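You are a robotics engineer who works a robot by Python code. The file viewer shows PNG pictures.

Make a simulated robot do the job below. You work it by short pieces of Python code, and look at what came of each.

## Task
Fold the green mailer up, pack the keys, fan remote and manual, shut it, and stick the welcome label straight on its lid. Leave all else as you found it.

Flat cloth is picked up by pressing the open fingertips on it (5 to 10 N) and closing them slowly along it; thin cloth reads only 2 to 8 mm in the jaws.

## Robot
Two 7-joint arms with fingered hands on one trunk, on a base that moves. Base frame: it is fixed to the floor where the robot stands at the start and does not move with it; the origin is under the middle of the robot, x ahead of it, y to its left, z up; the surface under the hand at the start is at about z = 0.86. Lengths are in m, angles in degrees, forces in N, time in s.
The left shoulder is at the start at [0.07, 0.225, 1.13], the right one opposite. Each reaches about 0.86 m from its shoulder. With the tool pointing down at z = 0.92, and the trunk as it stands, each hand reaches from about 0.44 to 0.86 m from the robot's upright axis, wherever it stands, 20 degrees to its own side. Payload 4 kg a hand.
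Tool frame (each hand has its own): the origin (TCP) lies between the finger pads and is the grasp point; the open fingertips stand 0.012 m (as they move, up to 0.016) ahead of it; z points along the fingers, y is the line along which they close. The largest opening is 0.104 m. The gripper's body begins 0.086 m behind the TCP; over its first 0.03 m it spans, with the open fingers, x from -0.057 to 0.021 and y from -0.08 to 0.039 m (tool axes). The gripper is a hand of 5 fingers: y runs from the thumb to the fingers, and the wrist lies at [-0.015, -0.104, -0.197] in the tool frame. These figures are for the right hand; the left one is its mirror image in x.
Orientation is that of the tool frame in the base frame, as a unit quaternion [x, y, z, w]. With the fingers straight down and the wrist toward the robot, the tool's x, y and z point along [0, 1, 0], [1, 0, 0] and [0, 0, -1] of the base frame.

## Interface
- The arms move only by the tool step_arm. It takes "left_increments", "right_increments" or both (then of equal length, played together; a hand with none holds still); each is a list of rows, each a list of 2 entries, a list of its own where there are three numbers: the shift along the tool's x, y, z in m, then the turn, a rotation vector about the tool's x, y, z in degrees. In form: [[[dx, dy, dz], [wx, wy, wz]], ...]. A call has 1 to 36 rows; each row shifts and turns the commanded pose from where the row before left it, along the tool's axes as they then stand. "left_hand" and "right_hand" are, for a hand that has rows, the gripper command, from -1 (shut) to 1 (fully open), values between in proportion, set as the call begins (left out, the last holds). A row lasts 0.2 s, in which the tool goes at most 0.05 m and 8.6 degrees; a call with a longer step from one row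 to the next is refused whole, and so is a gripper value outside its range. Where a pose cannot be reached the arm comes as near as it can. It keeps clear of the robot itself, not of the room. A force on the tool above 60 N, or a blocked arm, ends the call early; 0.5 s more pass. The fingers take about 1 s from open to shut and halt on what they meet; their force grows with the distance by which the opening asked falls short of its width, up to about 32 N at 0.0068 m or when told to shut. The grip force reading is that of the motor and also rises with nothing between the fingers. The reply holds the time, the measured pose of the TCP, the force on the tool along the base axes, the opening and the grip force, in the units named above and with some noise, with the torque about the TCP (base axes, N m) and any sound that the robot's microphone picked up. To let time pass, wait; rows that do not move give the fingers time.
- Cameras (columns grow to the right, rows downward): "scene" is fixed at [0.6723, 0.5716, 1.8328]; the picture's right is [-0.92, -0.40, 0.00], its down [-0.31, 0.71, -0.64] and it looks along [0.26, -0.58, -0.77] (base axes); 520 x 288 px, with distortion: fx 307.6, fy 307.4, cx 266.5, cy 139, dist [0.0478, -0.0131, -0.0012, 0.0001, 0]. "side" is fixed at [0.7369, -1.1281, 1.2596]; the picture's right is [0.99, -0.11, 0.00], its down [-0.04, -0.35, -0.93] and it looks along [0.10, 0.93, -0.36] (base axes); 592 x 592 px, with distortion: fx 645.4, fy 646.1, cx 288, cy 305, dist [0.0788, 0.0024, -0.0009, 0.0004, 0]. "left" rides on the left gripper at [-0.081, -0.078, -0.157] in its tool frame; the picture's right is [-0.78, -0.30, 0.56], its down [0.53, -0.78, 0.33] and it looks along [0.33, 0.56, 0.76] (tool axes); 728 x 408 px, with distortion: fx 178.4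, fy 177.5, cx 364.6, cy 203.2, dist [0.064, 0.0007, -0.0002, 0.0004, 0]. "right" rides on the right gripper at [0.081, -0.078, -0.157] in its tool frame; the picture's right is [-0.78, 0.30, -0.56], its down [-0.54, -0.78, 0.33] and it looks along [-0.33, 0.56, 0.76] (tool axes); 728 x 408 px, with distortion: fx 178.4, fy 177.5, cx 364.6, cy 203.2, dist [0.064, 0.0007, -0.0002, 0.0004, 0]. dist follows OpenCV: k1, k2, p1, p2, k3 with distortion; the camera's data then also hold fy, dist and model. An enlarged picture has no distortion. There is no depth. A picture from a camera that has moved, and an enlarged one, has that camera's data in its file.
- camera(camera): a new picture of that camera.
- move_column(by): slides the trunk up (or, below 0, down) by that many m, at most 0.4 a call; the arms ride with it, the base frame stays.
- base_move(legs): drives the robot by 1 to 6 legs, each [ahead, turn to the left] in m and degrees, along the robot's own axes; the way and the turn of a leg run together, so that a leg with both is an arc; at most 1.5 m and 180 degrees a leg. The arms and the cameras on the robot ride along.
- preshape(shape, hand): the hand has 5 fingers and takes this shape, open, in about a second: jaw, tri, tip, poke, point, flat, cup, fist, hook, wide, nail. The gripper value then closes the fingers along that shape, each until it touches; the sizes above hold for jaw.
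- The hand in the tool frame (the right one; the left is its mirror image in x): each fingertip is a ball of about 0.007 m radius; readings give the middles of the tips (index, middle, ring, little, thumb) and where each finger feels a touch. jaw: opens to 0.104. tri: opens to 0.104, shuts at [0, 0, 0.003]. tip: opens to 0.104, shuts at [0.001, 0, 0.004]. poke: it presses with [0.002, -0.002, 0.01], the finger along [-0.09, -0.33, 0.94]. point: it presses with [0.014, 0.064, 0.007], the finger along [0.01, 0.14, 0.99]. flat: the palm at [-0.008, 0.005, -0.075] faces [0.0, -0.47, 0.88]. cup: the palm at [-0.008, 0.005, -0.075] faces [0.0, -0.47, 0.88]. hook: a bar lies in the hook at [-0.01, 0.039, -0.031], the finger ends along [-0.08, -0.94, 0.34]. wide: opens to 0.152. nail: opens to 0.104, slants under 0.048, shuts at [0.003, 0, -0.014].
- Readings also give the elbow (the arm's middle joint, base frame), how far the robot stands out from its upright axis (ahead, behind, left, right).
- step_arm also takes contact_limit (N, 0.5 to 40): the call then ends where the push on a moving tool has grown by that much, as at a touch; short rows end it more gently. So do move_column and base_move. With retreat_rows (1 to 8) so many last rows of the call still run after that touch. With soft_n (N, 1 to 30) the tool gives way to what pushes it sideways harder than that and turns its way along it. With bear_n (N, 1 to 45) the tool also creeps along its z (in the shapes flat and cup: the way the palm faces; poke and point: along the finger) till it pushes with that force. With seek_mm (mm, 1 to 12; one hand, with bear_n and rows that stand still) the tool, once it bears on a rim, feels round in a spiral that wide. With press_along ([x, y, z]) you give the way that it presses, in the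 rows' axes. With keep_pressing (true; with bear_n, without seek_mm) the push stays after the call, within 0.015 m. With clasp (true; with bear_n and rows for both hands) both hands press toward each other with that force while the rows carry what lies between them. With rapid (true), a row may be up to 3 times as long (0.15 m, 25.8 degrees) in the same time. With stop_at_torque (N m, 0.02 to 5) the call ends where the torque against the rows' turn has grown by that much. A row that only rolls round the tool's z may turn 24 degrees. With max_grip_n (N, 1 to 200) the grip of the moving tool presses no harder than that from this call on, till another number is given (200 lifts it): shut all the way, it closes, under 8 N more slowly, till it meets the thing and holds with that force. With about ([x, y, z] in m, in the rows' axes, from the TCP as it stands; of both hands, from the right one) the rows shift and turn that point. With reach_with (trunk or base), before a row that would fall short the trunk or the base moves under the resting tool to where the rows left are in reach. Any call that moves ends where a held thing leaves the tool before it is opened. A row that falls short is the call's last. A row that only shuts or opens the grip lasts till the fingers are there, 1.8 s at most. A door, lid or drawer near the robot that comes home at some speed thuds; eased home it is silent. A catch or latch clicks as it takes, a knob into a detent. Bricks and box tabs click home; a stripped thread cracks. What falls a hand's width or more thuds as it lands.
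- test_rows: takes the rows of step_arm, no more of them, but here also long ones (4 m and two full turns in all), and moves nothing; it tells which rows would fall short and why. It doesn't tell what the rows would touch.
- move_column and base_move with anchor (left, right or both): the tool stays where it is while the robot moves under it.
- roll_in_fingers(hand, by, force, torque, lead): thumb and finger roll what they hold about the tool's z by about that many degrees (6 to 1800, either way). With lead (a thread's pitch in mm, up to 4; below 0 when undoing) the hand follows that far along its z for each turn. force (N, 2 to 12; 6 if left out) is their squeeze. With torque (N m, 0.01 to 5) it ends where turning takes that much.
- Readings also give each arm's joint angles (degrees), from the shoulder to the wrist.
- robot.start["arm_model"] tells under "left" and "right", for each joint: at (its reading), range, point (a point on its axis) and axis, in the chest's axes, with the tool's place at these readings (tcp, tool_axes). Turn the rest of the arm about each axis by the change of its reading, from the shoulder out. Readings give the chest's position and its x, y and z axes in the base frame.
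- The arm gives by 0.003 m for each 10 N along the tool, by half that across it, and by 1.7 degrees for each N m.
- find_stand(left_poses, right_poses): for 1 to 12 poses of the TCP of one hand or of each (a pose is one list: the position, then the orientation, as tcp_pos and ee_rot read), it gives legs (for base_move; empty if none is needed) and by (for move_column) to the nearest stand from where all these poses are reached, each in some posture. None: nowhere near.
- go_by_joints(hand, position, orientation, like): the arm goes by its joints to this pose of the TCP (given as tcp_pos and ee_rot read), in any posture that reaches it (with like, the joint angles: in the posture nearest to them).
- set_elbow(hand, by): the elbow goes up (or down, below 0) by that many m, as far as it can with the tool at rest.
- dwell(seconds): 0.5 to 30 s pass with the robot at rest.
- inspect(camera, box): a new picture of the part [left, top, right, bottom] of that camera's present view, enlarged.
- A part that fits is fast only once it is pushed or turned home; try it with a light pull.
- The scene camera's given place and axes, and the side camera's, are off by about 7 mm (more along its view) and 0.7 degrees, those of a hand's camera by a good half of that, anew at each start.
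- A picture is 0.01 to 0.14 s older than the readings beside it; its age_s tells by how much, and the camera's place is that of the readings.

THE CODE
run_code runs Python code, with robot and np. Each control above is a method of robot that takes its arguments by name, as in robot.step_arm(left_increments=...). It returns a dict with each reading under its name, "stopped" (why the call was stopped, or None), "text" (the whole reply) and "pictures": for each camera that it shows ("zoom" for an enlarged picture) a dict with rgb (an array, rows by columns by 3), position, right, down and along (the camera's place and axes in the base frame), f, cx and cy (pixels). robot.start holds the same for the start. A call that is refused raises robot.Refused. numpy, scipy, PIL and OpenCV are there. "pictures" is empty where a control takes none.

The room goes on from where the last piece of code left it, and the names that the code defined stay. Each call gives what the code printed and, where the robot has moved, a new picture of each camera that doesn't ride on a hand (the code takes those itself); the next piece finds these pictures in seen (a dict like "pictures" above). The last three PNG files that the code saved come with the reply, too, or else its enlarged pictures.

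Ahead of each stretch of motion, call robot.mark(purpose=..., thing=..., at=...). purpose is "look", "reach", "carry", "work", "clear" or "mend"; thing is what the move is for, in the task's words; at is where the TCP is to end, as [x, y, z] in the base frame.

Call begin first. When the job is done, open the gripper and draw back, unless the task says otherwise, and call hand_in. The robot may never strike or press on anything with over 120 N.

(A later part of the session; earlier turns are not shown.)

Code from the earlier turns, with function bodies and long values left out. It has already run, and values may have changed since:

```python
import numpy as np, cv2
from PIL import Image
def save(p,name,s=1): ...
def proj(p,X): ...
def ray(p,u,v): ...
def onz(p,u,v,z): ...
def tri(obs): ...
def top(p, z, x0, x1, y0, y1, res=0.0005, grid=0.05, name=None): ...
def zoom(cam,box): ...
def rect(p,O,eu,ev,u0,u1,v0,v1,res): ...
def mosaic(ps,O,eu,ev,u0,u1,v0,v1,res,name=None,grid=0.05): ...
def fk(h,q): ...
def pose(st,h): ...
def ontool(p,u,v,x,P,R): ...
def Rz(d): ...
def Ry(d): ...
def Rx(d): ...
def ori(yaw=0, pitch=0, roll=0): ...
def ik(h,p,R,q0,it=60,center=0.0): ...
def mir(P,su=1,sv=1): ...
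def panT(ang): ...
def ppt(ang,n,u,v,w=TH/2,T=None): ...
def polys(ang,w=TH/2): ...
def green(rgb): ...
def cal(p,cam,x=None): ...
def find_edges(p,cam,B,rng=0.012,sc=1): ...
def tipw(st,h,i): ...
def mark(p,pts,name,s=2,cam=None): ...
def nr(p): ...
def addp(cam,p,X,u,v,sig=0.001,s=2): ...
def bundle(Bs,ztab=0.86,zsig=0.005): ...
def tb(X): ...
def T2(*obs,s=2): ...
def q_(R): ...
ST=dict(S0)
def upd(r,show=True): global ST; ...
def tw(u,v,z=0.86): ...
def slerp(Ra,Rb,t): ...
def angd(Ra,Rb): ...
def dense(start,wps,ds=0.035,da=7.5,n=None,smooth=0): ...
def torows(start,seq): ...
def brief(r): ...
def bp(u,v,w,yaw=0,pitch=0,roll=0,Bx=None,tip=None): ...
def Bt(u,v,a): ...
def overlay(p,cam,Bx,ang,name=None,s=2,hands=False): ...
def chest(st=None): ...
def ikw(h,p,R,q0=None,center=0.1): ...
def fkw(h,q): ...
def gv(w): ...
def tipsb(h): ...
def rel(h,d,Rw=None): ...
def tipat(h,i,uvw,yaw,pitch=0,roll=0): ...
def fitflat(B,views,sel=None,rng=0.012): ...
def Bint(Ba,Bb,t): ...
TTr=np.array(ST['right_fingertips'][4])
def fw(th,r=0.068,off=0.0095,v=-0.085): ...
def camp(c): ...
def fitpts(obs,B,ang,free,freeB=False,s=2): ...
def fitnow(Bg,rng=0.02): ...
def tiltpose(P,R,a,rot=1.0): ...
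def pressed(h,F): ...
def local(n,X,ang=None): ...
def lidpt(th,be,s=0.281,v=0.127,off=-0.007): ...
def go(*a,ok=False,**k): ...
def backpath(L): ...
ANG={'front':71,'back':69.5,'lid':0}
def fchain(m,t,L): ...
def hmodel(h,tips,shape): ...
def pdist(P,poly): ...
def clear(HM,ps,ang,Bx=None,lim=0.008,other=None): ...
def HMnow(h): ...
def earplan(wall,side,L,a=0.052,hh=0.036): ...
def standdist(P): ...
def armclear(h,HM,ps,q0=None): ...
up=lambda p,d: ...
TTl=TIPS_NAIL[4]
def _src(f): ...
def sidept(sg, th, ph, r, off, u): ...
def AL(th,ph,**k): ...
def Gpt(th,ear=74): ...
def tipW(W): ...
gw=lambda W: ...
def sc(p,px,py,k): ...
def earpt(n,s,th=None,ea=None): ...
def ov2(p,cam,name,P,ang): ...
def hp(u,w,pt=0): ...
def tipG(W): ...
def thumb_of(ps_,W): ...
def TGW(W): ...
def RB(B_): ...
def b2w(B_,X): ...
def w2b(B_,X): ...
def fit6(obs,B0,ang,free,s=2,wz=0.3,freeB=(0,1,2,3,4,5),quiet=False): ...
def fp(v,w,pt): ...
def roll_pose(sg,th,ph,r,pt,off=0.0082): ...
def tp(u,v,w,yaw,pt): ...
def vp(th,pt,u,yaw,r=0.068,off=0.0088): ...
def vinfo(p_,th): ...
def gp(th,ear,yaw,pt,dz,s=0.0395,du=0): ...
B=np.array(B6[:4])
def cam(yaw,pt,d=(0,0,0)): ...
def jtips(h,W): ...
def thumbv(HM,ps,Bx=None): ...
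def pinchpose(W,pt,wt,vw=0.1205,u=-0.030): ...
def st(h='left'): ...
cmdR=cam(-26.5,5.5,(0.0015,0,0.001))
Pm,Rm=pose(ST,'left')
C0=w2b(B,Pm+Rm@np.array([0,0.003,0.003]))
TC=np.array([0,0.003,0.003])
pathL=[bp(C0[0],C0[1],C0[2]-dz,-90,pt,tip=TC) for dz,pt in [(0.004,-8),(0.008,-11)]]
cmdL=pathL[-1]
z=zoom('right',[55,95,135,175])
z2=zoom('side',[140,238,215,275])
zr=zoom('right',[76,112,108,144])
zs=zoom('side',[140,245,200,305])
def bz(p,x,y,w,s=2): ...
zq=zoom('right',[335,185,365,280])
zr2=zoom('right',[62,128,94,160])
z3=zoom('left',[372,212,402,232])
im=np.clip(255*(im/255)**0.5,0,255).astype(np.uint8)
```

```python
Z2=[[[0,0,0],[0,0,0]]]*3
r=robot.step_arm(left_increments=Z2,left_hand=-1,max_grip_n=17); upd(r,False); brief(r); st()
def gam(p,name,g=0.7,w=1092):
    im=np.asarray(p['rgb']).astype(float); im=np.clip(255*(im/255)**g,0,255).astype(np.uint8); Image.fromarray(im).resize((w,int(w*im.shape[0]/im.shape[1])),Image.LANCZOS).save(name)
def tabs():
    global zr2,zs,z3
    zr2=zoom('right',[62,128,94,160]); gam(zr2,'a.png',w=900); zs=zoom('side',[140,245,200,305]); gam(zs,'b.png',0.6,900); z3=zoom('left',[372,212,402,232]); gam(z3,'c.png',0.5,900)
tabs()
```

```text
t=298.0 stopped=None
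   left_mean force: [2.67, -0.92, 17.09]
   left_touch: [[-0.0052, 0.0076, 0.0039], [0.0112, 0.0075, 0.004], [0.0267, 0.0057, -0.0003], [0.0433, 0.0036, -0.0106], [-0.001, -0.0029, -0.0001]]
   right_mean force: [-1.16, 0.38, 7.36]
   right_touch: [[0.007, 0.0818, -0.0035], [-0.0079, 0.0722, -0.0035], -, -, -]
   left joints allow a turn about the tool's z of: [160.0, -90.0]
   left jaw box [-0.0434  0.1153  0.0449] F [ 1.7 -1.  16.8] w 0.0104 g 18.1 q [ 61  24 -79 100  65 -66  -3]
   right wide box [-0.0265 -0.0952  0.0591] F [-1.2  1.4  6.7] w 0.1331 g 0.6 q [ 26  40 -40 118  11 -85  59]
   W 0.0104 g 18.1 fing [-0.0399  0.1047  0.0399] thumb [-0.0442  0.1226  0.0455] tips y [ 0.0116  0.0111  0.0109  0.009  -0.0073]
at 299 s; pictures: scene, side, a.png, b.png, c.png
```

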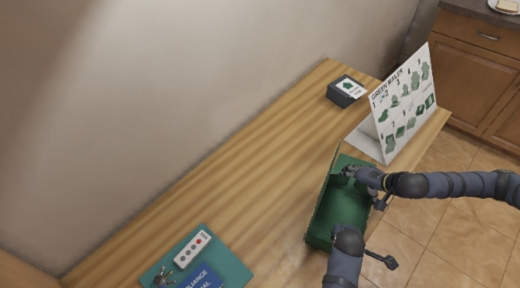

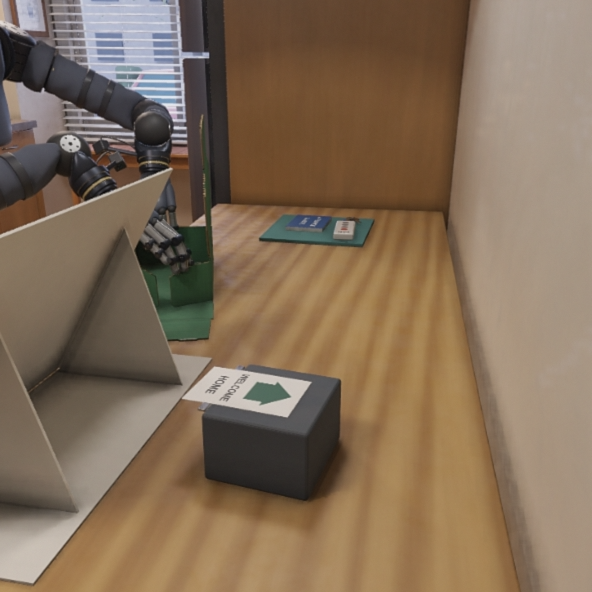

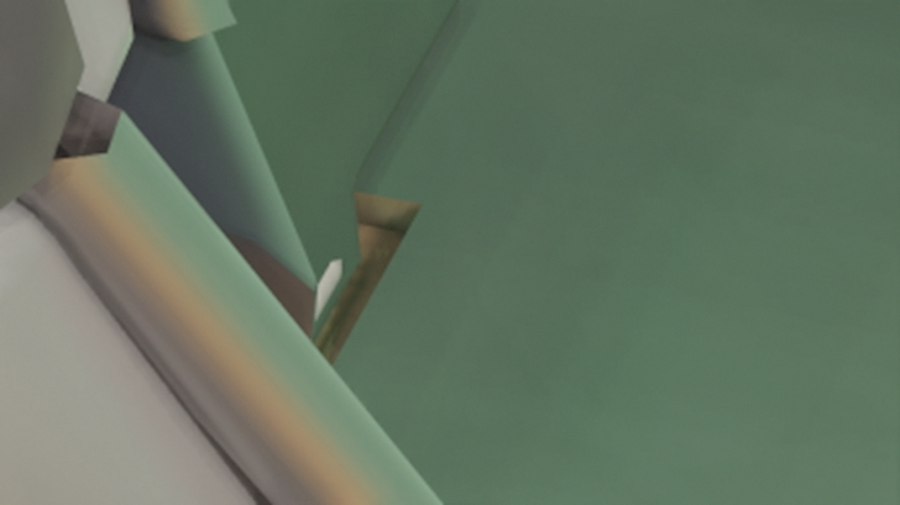

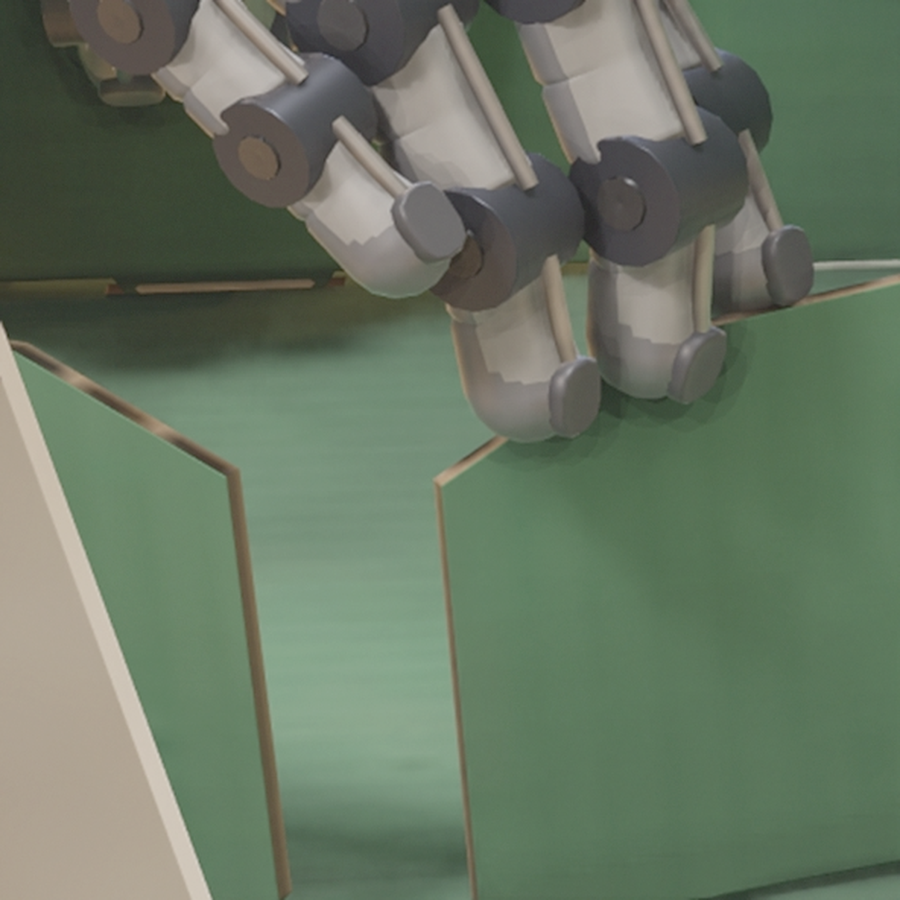

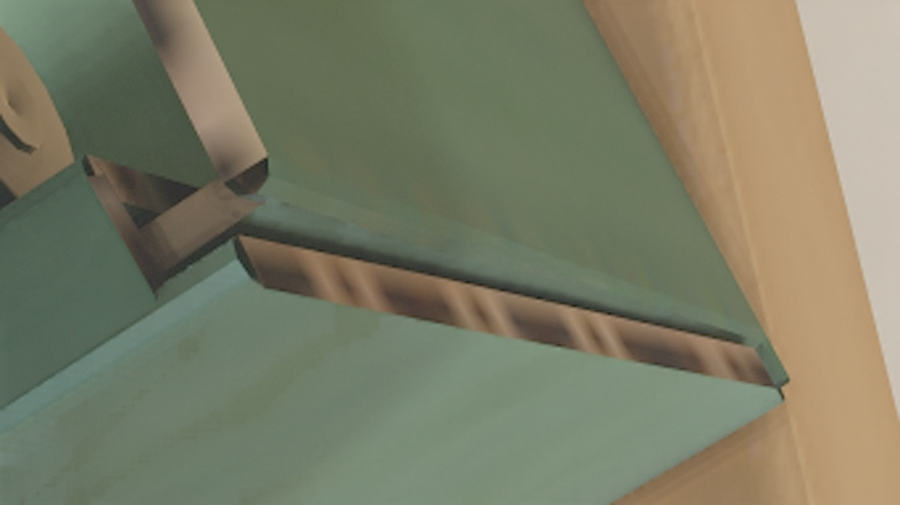

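```python
HMl=HMnow('left'); ANG.update(outL=90,spL=90,inL=90)
for dz,pt in [(0.008,-11),(0.010,-15),(0.012,-19)]:
    p_=bp(C0[0],C0[1],C0[2],-90,pt,tip=TC); print(pt,clear(HMl,p_,ANG,lim=0.004,other=(HMnow('right'),pose(ST,'right'))),np.round(ikw('left',*p_)[0]))
pathL=[bp(C0[0]+0.0005,C0[1],C0[2]-dz,-90,pt,tip=TC) for dz,pt in [(0.011,-16)]]
r=go(left=pathL,ds=0.002,da=1.3,still=2,start={'left':cmdL},ok=True); cmdL=pathL[-1]; st(); tabs()
```

```text
-11 thumb3-outL:-6 thumb3-feL:-3 thumb2-outL:-3 thumb2-spL:-2 middle3-inL:-1 ring3-inL:-0 index3-inL:-0 thumb2-feL:0 little3-inL:0 thumb3-inL:0 middle3-feL:3 thumb2-inL:3 ring3-feL:3 index3-feL:3 thumb3-spL:4 little3-beL:4 [ 61.  24. -79. 100.  66. -67.  -3.]
-15 thumb3-outL:-6 thumb2-outL:-5 thumb2-spL:-4 thumb3-feL:-4 thumb2-feL:-2 middle3-inL:-1 index3-inL:-0 ring3-inL:-0 thumb3-inL:-0 thumb2-inL:1 little3-inL:1 thumb3-spL:2 middle3-feL:3 index3-feL:3 ring3-feL:3 [ 63.  22. -80.  98.  66. -71.  -2.]
-19 thumb2-outL:-8 thumb3-outL:-6 thumb2-spL:-6 thumb2-feL:-4 thumb3-feL:-4 thumb2-inL:-2 middle3-inL:-1 index3-inL:-1 thumb3-inL:-0 ring3-inL:-0 thumb3-spL:0 little3-inL:2 middle3-feL:3 index3-feL:3 ring3-feL:3 [ 65.  19. -81.  96.  67. -74.  -1.]
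t=300.0 stopped=None
   left_mean force: [1.71, -1.85, 19.26]
   left_touch: [[-0.0058, 0.0061, 0.0046], [0.0118, 0.0063, 0.0048], [0.0271, 0.005, 0.0007], -, [-0.0012, -0.0058, 0.0014]]
   right_mean force: [-0.76, 1.05, 7.06]
   right_touch: [[0.0073, 0.0827, -0.0042], [-0.0085, 0.0722, -0.0036], -, -, -]
   left joints allow a turn about the tool's z of: [130.0, -120.0]
   heard: click, click
   left jaw box [-0.0429  0.114   0.0434] F [ 1.3 -2.  19.6] w 0.0099 g 17.3 q [ 63  21 -80  97  66 -71  -2]
   right wide box [-0.0266 -0.0952  0.0591] F [-1.4  0.7  7.5] w 0.1331 g 0.4 q [ 26  40 -40 118  11 -85  59]
   W 0.0099 g 17.3 fing [-0.0405  0.1047  0.0384] thumb [-0.0438  0.1244  0.0435] tips y [ 0.0103  0.0102  0.0106  0.0081 -0.01  ]
at 300 s; pictures: scene, side, a.png, b.png, c.png
```

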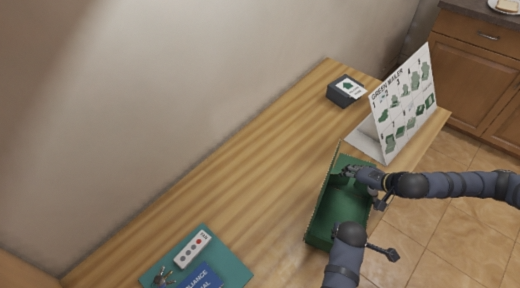

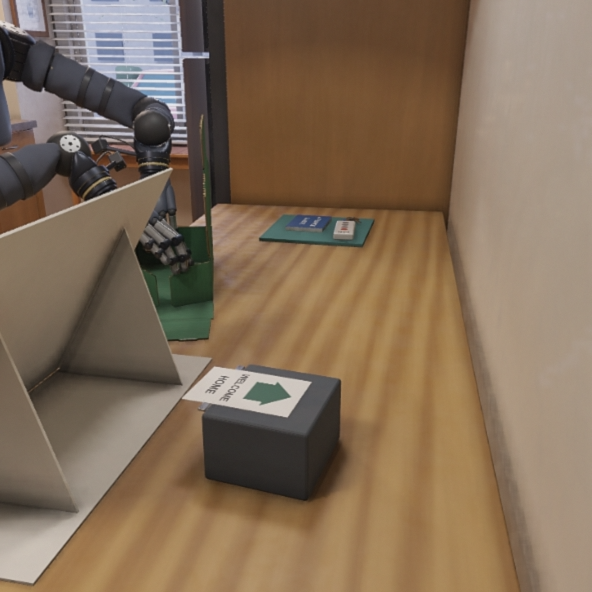

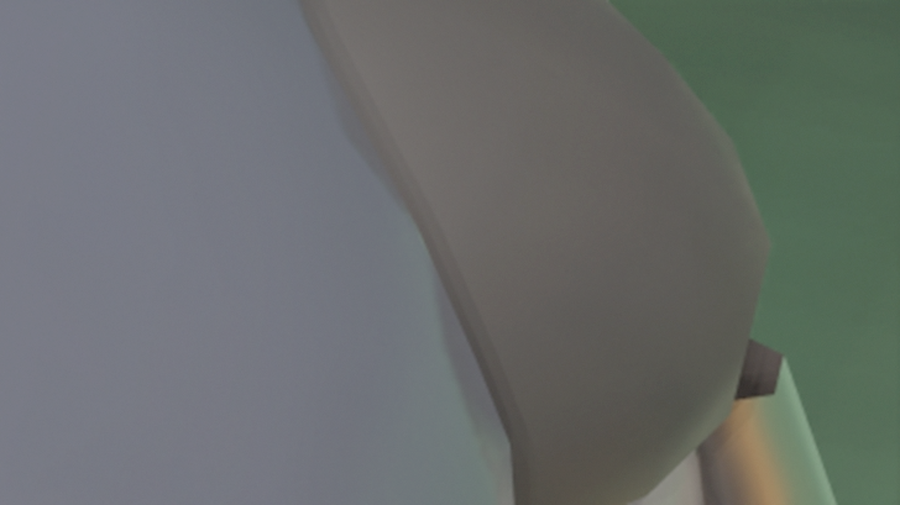

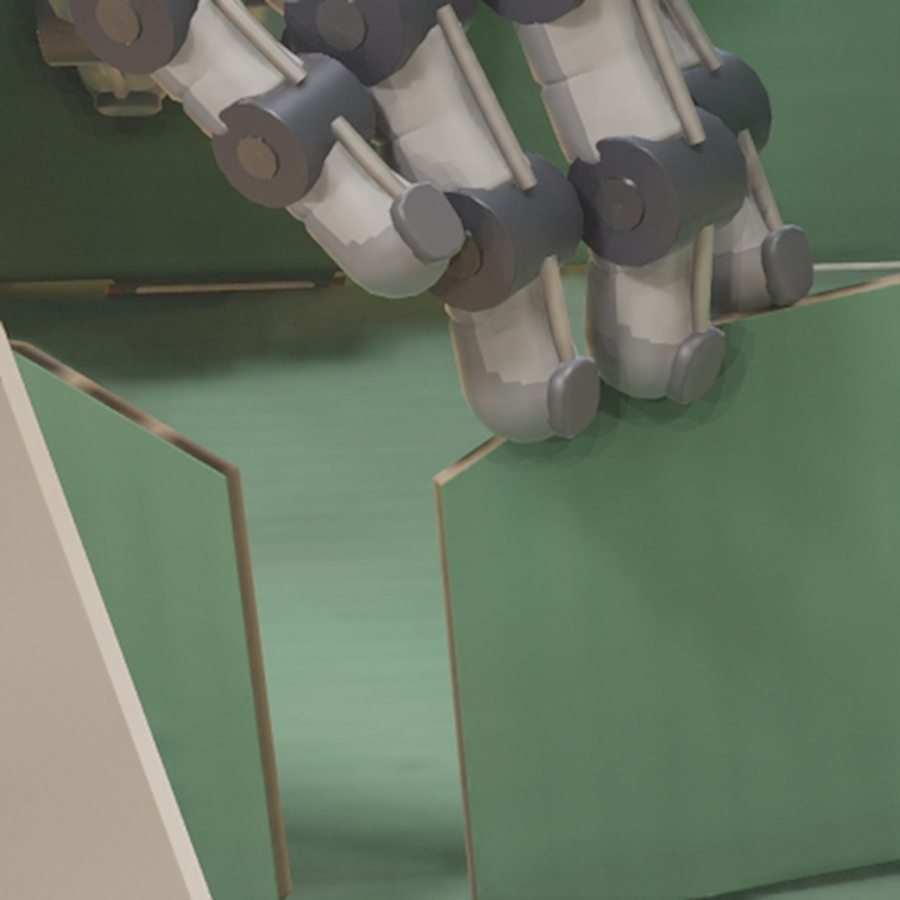

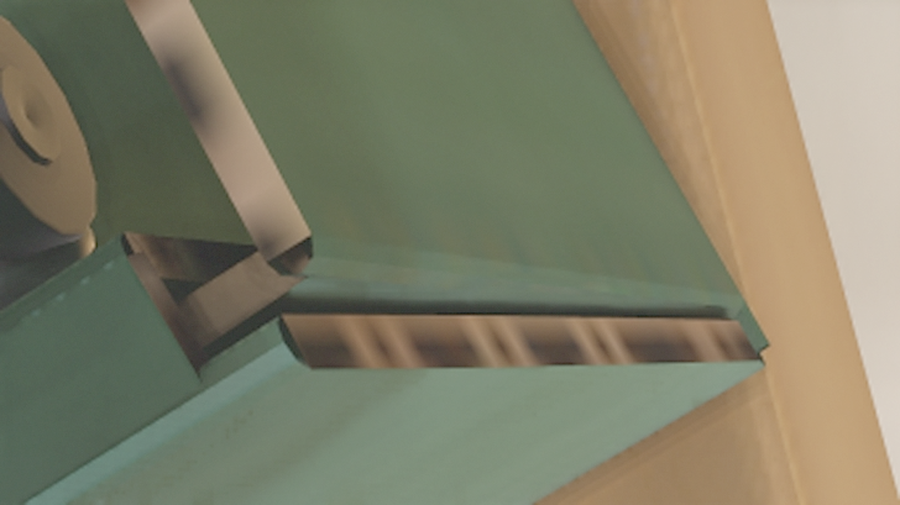

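```python
pr=camp('right'); pl=camp('left')
ANG.update(front=90,back=90.5,outL=90,spL=90,inL=90,feL=90,beL=90,beR=60,feR=64)
B=B+np.array([0.0018,-0.003,0,0])
overlay(pr,'right',B,ANG,'a.png'); overlay(pl,'left',B,ANG,'b.png')
```

```text
at 300 s; pictures: a.png, b.png
```

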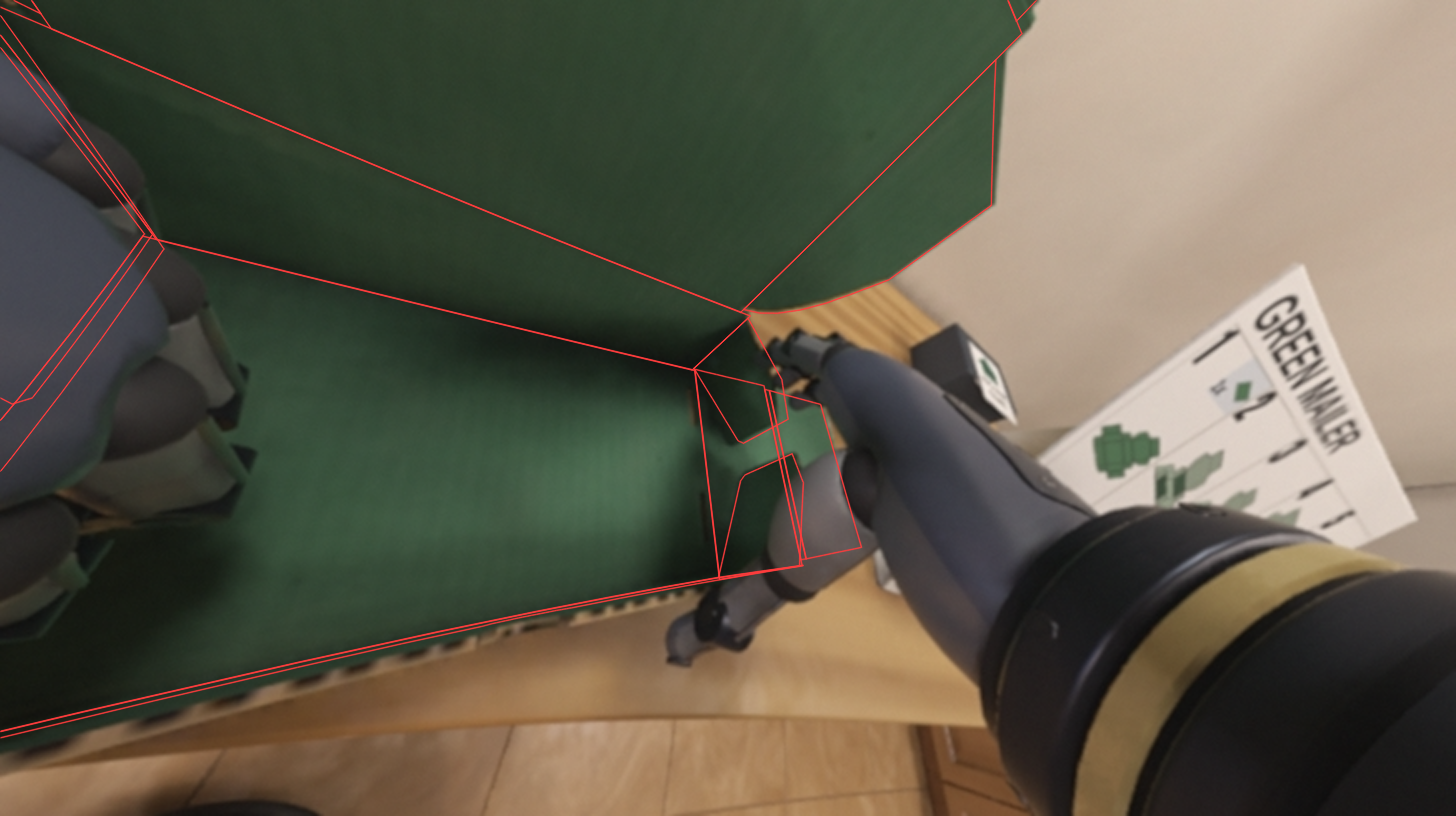

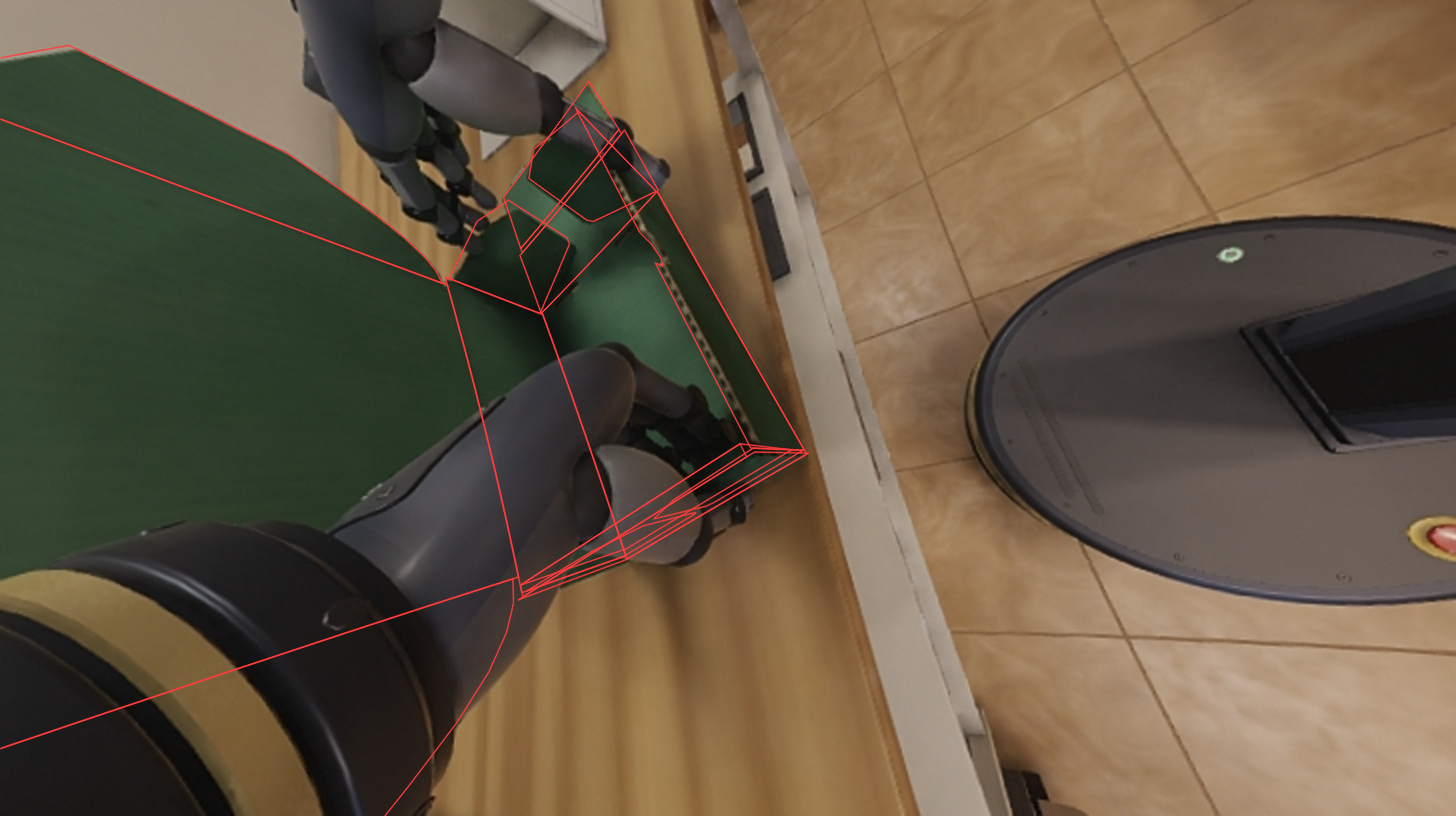

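```python
ANG.update(front=88,beR=63)
HMl=HMnow('left'); HMe=hmodel('right',jtips('right',0.093),'jaw')
def ep(v,w=0.046,pt=7,u=0.0): return bp(u,v,w,0,pt)
for v,w,ea in [(-0.160,0.095,63),(-0.158,0.05,63),(-0.13,0.046,90),(-0.10,0.046,135),(-0.072,0.046,165),(-0.072,0.10,90)]:
    a=dict(ANG); a.update(beR=ea,feR=ea); p_=ep(v,w)
    q,e,m,el=ikw('right',*p_); print(v,w,clear(HMe,p_,a,lim=0.012,other=(HMl,pose(ST,'left'))),np.round(q).astype(int),round(e,4),np.round(armclear('right',HMe,p_)[0],3))
# candidates for the new box pose
print(TTr,TTl)
Pl,Rl=pose(ST,'left'); Lloc=(w2b(B,Pl),RB(B).T@Rl)
for cu,cv,rho in [(0.59,0.37,-15),(0.585,0.37,-10),(0.585,0.42,-10),(0.585,0.33,-10),(0.60,0.40,-20)]:
    Bx=Bt(cu,cv,rho); print('==',cu,cv,rho,tb(b2w(Bx,(-0.0712,-0.275,0))),tb(b2w(Bx,(-0.055,-0.265,0))))
    q,e,m,el=ikw('left',b2w(Bx,Lloc[0]),RB(Bx)@Lloc[1]); print(' Lpinch',np.round(q).astype(int),round(e,4))
    q,e,m,el=ikw('left',*bp(0,0.05,0.01,-70,8,Bx=Bx)); print(' Lfloor',np.round(q).astype(int),round(e,4))
    q0=None
    for nm,p_ in [('hook',bp(-0.055,-0.25,0.0,90,30,Bx=Bx)),('up',bp(-0.04,-0.11,0.14,90,10,Bx=Bx)),('V',bp(-0.02,-0.155,0.08,90,55,Bx=Bx)),('pinch',bp(-0.02,-0.115,0.044,90,-16,Bx=Bx))]:
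        q,e,m,el=ikw('right',*p_,q0=q0); q0=q; print(' ',nm,np.round(q).astype(int),round(e,4),round(m,1))
print([j['range'] for j in robot.start['arm_model']['right']['joints']] if 'joints' in robot.start['arm_model']['right'] else robot.start['arm_model']['right'])
```

```text
-0.16 0.095 middle2-duR:11 middle1-duR:12 [ 33  55 -37 108  45 -59  25] 0.0 0.096
-0.158 0.05 index2-beR:9 index3-beR:11 [ 30  54 -41 105  41 -53  26] 0.0 0.095
-0.13 0.046 index2-beR:-2 index3-beR:-2 thumb2-feR:3 thumb3-feR:4 index1-beR:9 thumb1-feR:12 [ 30  51 -42 107  36 -55  30] 0.0 0.122
-0.1 0.046 index3-beR:-7 index2-beR:-7 thumb3-feR:-4 thumb2-feR:-4 middle2-beR:-0 middle3-beR:0 middle2-back:9 middle3-back:10 index1-beR:10 middle2-lid:11 middle2-duR:11 thumb1-feR:11 [ 30  48 -43 109  32 -59  33] 0.0 0.151
-0.072 0.046 middle2-beR:0 middle3-beR:1 index3-beR:1 thumb3-feR:2 thumb2-feR:3 index2-beR:3 ring2-beR:8 ring3-beR:9 middle2-back:9 middle3-back:10 middle2-lid:10 [ 30  45 -44 111  28 -62  36] 0.0 0.179
-0.072 0.1 middle2-lid:9 middle3-lid:9 middle1-lid:12 [ 34  45 -41 116  33 -70  35] 0.0 0.184
[ 0.0017 -0.0276 -0.0149] [-0.0012 -0.0293 -0.0149]
== 0.59 0.37 -15 [0.4501 0.1228 0.86  ] [0.4683 0.1283 0.86  ]
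 Lpinch [ 65  38 -77  89  90 -75 -60] 0.0
 Lfloor [ 53  35 -69  82  98 -54 -57] 0.0
  hook [  69   69 -119  103    9   32   41] 0.0 27.7
  up [ 121   36 -146  118    1    6   93] 0.0 0.8
  V [ 46  60 -85  96  14  44  41] 0.0 47.8
  pinch [ 111   17 -146  103  -67   19  168] 0.0002 1.5
== 0.585 0.37 -10 [0.4671 0.1115 0.86  ] [0.4848 0.1186 0.86  ]
 Lpinch [ 64  41 -78  94  88 -73 -52] 0.0
 Lfloor [ 52  38 -70  88  94 -49 -49] 0.0
  hook [  77   65 -128   96    9   39   42] 0.0 19.3
  up [ 120   37 -145  115   -6   12   95] 0.0 2.3
  V [ 55  58 -94  90  14  51  43] 0.0 52.7
  pinch [ 110   19 -143  101  -63   22  157] 0.0001 3.6
== 0.585 0.42 -10 [0.4671 0.1615 0.86  ] [0.4848 0.1686 0.86  ]
 Lpinch [ 63  47 -77  94  91 -73 -59] 0.0
 Lfloor [ 51  44 -69  87 100 -51 -56] 0.0
  hook [  79   59 -130  100   18   32   36] 0.0 16.9
  up [ 119   27 -144  114   20    8   76] 0.0 3.0
  V [ 58  53 -99  93  20  45  38] 0.0 48.4
  pinch [ 111    8 -145   98  -53   19  156] 0.0001 1.6
== 0.585 0.33 -10 [0.4671 0.0715 0.86  ] [0.4848 0.0786 0.86  ]
 Lpinch [ 65  36 -78  93  86 -72 -48] 0.0
 Lfloor [ 53  33 -72  87  89 -48 -43] 0.0
  hook [  75   68 -125   92    4   46   45] 0.0 22.4
  up [ 117   48 -140  115  -30   19  111] 0.0 6.5
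  V [ 54  61 -94  87  12  57  45] 0.0 53.4
  pinch [ 107   29 -140  103  -70   27  156] 0.0001 7.2
== 0.6 0.4 -20 [0.439  0.1659 0.86  ] [0.4577 0.1698 0.86  ]
 Lpinch [ 66  39 -77  83  93 -78 -71] 0.0
 Lfloor [ 54  35 -67  75 104 -61 -69] 0.0
  hook [  59   69 -110  110   16   20   33] 0.0 33.7
  up [ 118   32 -141  119   37   -4   63] 0.0 6.0
  V [ 39  58 -79 102  18  33  34] 0.0 42.0
  pinch [ 107   16 -138  102   98  -25    7] 0.0002 9.3
{'at': [79.2, 55.12, -45.78, 108.82, -113.31, 99.66, -138.57], 'range': [[-66.0, 170.0], [-23.0, 147.0], [-147.0, 147.0], [2.0, 144.0], [-164.0, 164.0], [-115.0, 115.0], [-172.0, 172.0]], 'point': [[0.0698, -0.155, 0.0001], [0.0698, -0.225, 0.0001], [0.1254, -0.3062, -0.0105], [0.2693, -0.4875, -0.0237], [0.333, -0.4356, 0.0354], [0.4361, -0.2981, 0.1574], [0.4692, -0.298, 0.1135]], 'axis': [[0.0, -1.0, 0.0], [-0.1872, 0.0, -0.9823], [0.5618, -0.8203, -0.107], [-0.4279, -0.3988, 0.8111], [0.4889, 0.6526, 0.5788], [-0.5288, 0.7494, -0.3984], [0.6019, 0.0003, -0.7985]], 'slides': [False, False, False, False, False, False, False], 'tcp': [0.5406, -0.283, -0.0398], 'tool_axes': [[-0.0006, 1.0, -0.0001], [1.0, 0.0006, 0.0002], [0.0002, -0.0001, -1.0]]}
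at 300 s; pictures: none, as the robot has not moved
```

```python
p0=rel('right',(0.0,0,0.034))
robot.mark(purpose='reach',thing='mailer right ears',at=ep(-0.158,0.05)[0].tolist())
r=go(right=[p0],ds=0.015,start={'right':cmdR},quiet=True,ok=True)
r=go(right=[bp(-0.012,-0.135,0.103,-12,7),ep(-0.160,0.085),ep(-0.156,0.050)],ds=0.02,da=6,right_hand=gw(0.093),max_grip_n=10)
print(np.array(ST['right_fingertips']))
robot.mark(purpose='work',thing='mailer right ears',at=ep(-0.072)[0].tolist())
r=go(right=[ep(-0.13),ep(-0.10),ep(-0.072)],ds=0.008,still=2,start={'right':ep(-0.156,0.050)},ok=True)
print(tipsb('right'))
pr=camp('right'); pl=camp('left')
ANG.update(beR=165,feR=163)
overlay(pr,'right',B,ANG,'a.png'); overlay(pl,'left',B,ANG,'b.png')
```

```text
t=303.6 stopped=None
   left_touch: [[-0.0055, 0.0058, 0.004], [0.0104, 0.004, 0.0037], [0.0272, 0.0058, 0.0005], -, [-0.0016, -0.0049, 0.0012]]
   right joints allow a turn about the tool's z of: [130.0, -190.0]
   left jaw box [-0.0463  0.1171  0.0431] F [ 0.6 -0.6 18.2] w 0.0096 g 16.9 q [ 63  21 -80  97  66 -71  -2]
   right wide box [-0.0014 -0.1558  0.0493] F [-0.2 -0.6 -0.6] w 0.0957 g 0.0 q [ 26  52 -36 106  40 -54  24]
[[ 0.0055  0.0518  0.0055]
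 [-0.0104  0.0537  0.0039]
 [-0.0269  0.0532 -0.0004]
 [-0.0432  0.0533 -0.0164]
 [-0.0006 -0.0556  0.0029]]
t=306.8 stopped=None
   left_mean force: [0.69, -1.55, 19.2]
   left_touch: [[-0.0062, 0.0066, 0.0041], [0.0112, 0.0052, 0.005], [0.0267, 0.005, 0.0005], -, [-0.0006, -0.0047, 0.0012]]
   right_mean force: [-0.12, -1.03, 0.23]
   right_touch: [-, [-0.0079, 0.0669, -0.0099], -, -, [0.0049, -0.0538, -0.0175]]
   right joints allow a turn about the tool's z of: [100.0, -200.0]
   left jaw box [-0.0463  0.1172  0.043 ] F [ 0.7 -1.9 18.6] w 0.0096 g 17.6 q [ 63  21 -80  97  66 -71  -2]
   right wide box [ 0.0013 -0.0711  0.045 ] F [-0.8  0.4 -0.1] w 0.0935 g 4.0 q [ 27  43 -40 112  27 -63  34]
[[ 0.0505 -0.0653  0.046 ]
 [ 0.0509 -0.0826  0.0479]
 [ 0.054  -0.098   0.0523]
 [ 0.0519 -0.1139  0.0686]
 [-0.0451 -0.0707  0.0344]]
at 307 s; pictures: scene, side, a.png, b.png
```

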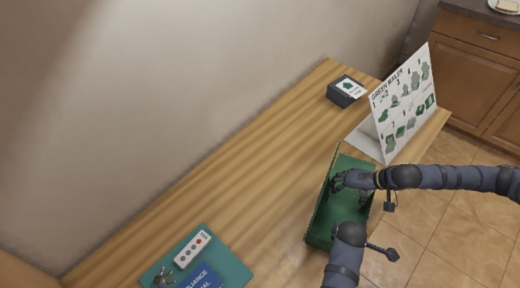

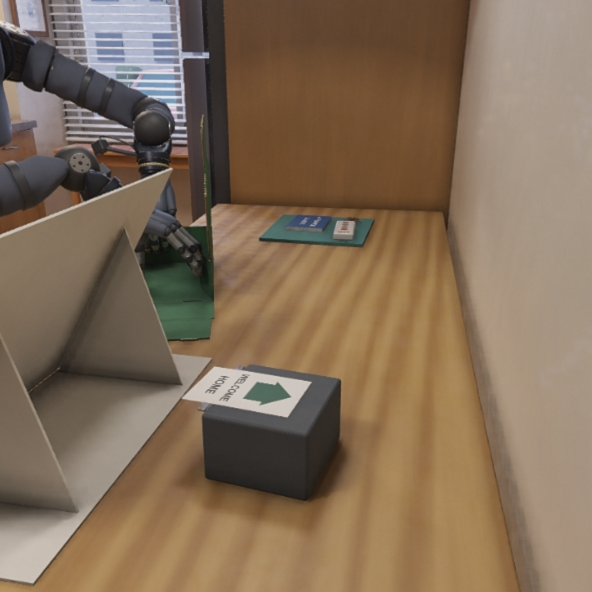

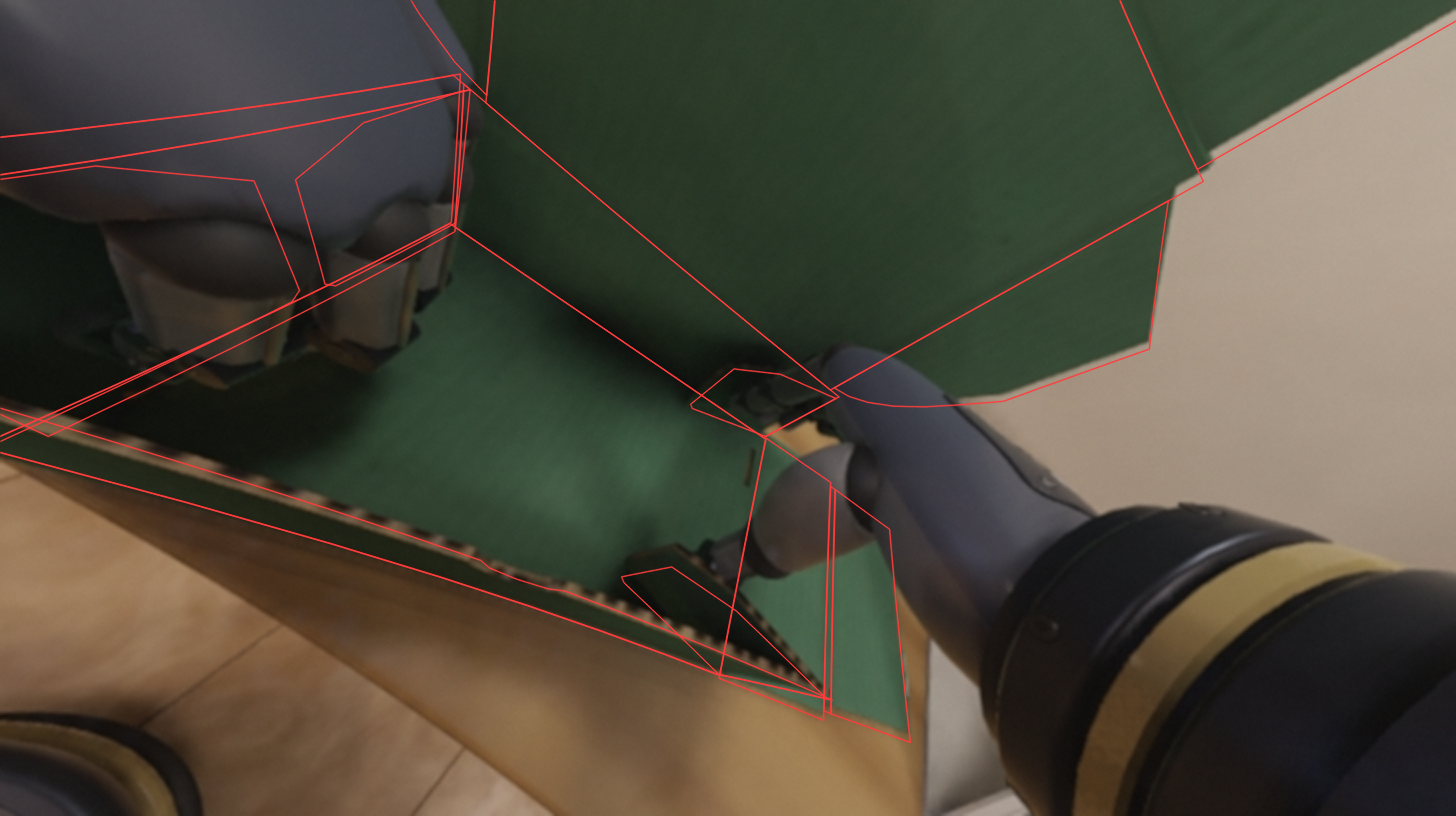

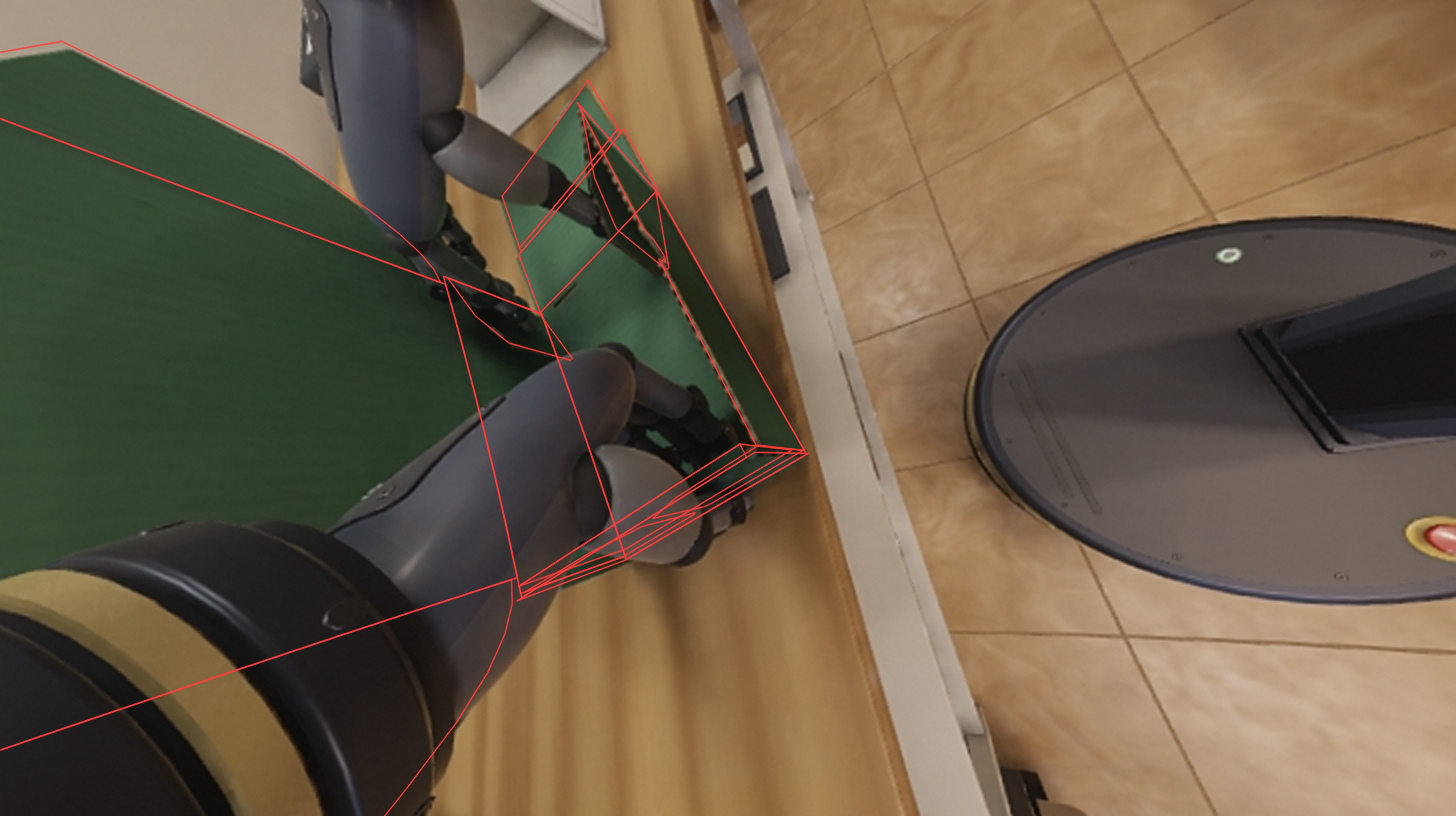

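```python
r=go(right=[ep(-0.064,u=0.003),ep(-0.063,u=-0.009)],ds=0.006,start={'right':ep(-0.072)},ok=True)
print(tipsb('right'))
robot.mark(purpose='clear',thing='mailer right ears',at=ep(-0.12,0.11)[0].tolist())
r=go(right=[ep(-0.085,0.075,u=-0.004),ep(-0.12,0.112,u=-0.012)],ds=0.015,ok=True)
pr=camp('right'); pl=camp('left')
ANG.update(beR=90,feR=90)
overlay(pr,'right',B,ANG,'a.png'); overlay(pl,'left',B,ANG,'b.png')
```

```text
t=308.5 stopped=None
   left_touch: [[-0.0059, 0.0063, 0.0045], [0.011, 0.0055, 0.0032], [0.0269, 0.005, 0.0012], -, [-0.0013, -0.0049, 0.0013]]
   right_touch: [-, [-0.0074, 0.0669, -0.01], -, -, [0.0038, -0.0536, 0.003]]
   right joints allow a turn about the tool's z of: [100.0, -210.0]
   left jaw box [-0.0463  0.1172  0.043 ] F [ 0.5 -1.4 19.3] w 0.0096 g 16.8 q [ 63  21 -80  97  66 -71  -2]
   right wide box [-0.0092 -0.062   0.0448] F [ 0.3 -0.3  0.2] w 0.0956 g 10.2 q [ 25  43 -40 114  25 -64  35]
[[ 0.0412 -0.0564  0.0466]
 [ 0.0428 -0.0737  0.0478]
 [ 0.0435 -0.0889  0.0522]
 [ 0.0415 -0.1048  0.0686]
 [-0.0541 -0.0619  0.0344]]
t=310.3 stopped=stopped in row 6 (right hand): the held thing left the tool; the commanded pose is now the measured one
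   left_touch: [[-0.0062, 0.0059, 0.0038], [0.0104, 0.0057, 0.0038], [0.0282, 0.005, 0.0008], -, [-0.0009, -0.0062, 0.0003]]
   right_touch: [-, -, -, -, [-0.0014, -0.0604, 0.0094]]
   right joints allow a turn about the tool's z of: [70.0, -200.0]
   stopped in row 6 (right hand): the held thing left the tool; the commanded pose is now the measured one
   left jaw box [-0.0447  0.1166  0.0419] F [-1.8 -1.5  5.1] w 0.009 g 17.2 q [ 63  21 -80  98  66 -71  -2]
   right wide box [-0.0035 -0.0921  0.0887] F [2.2 1.1 7.5] w 0.094 g 0.2 q [ 30  47 -37 115  35 -67  31]
at 311 s; pictures: scene, side, a.png, b.png
```

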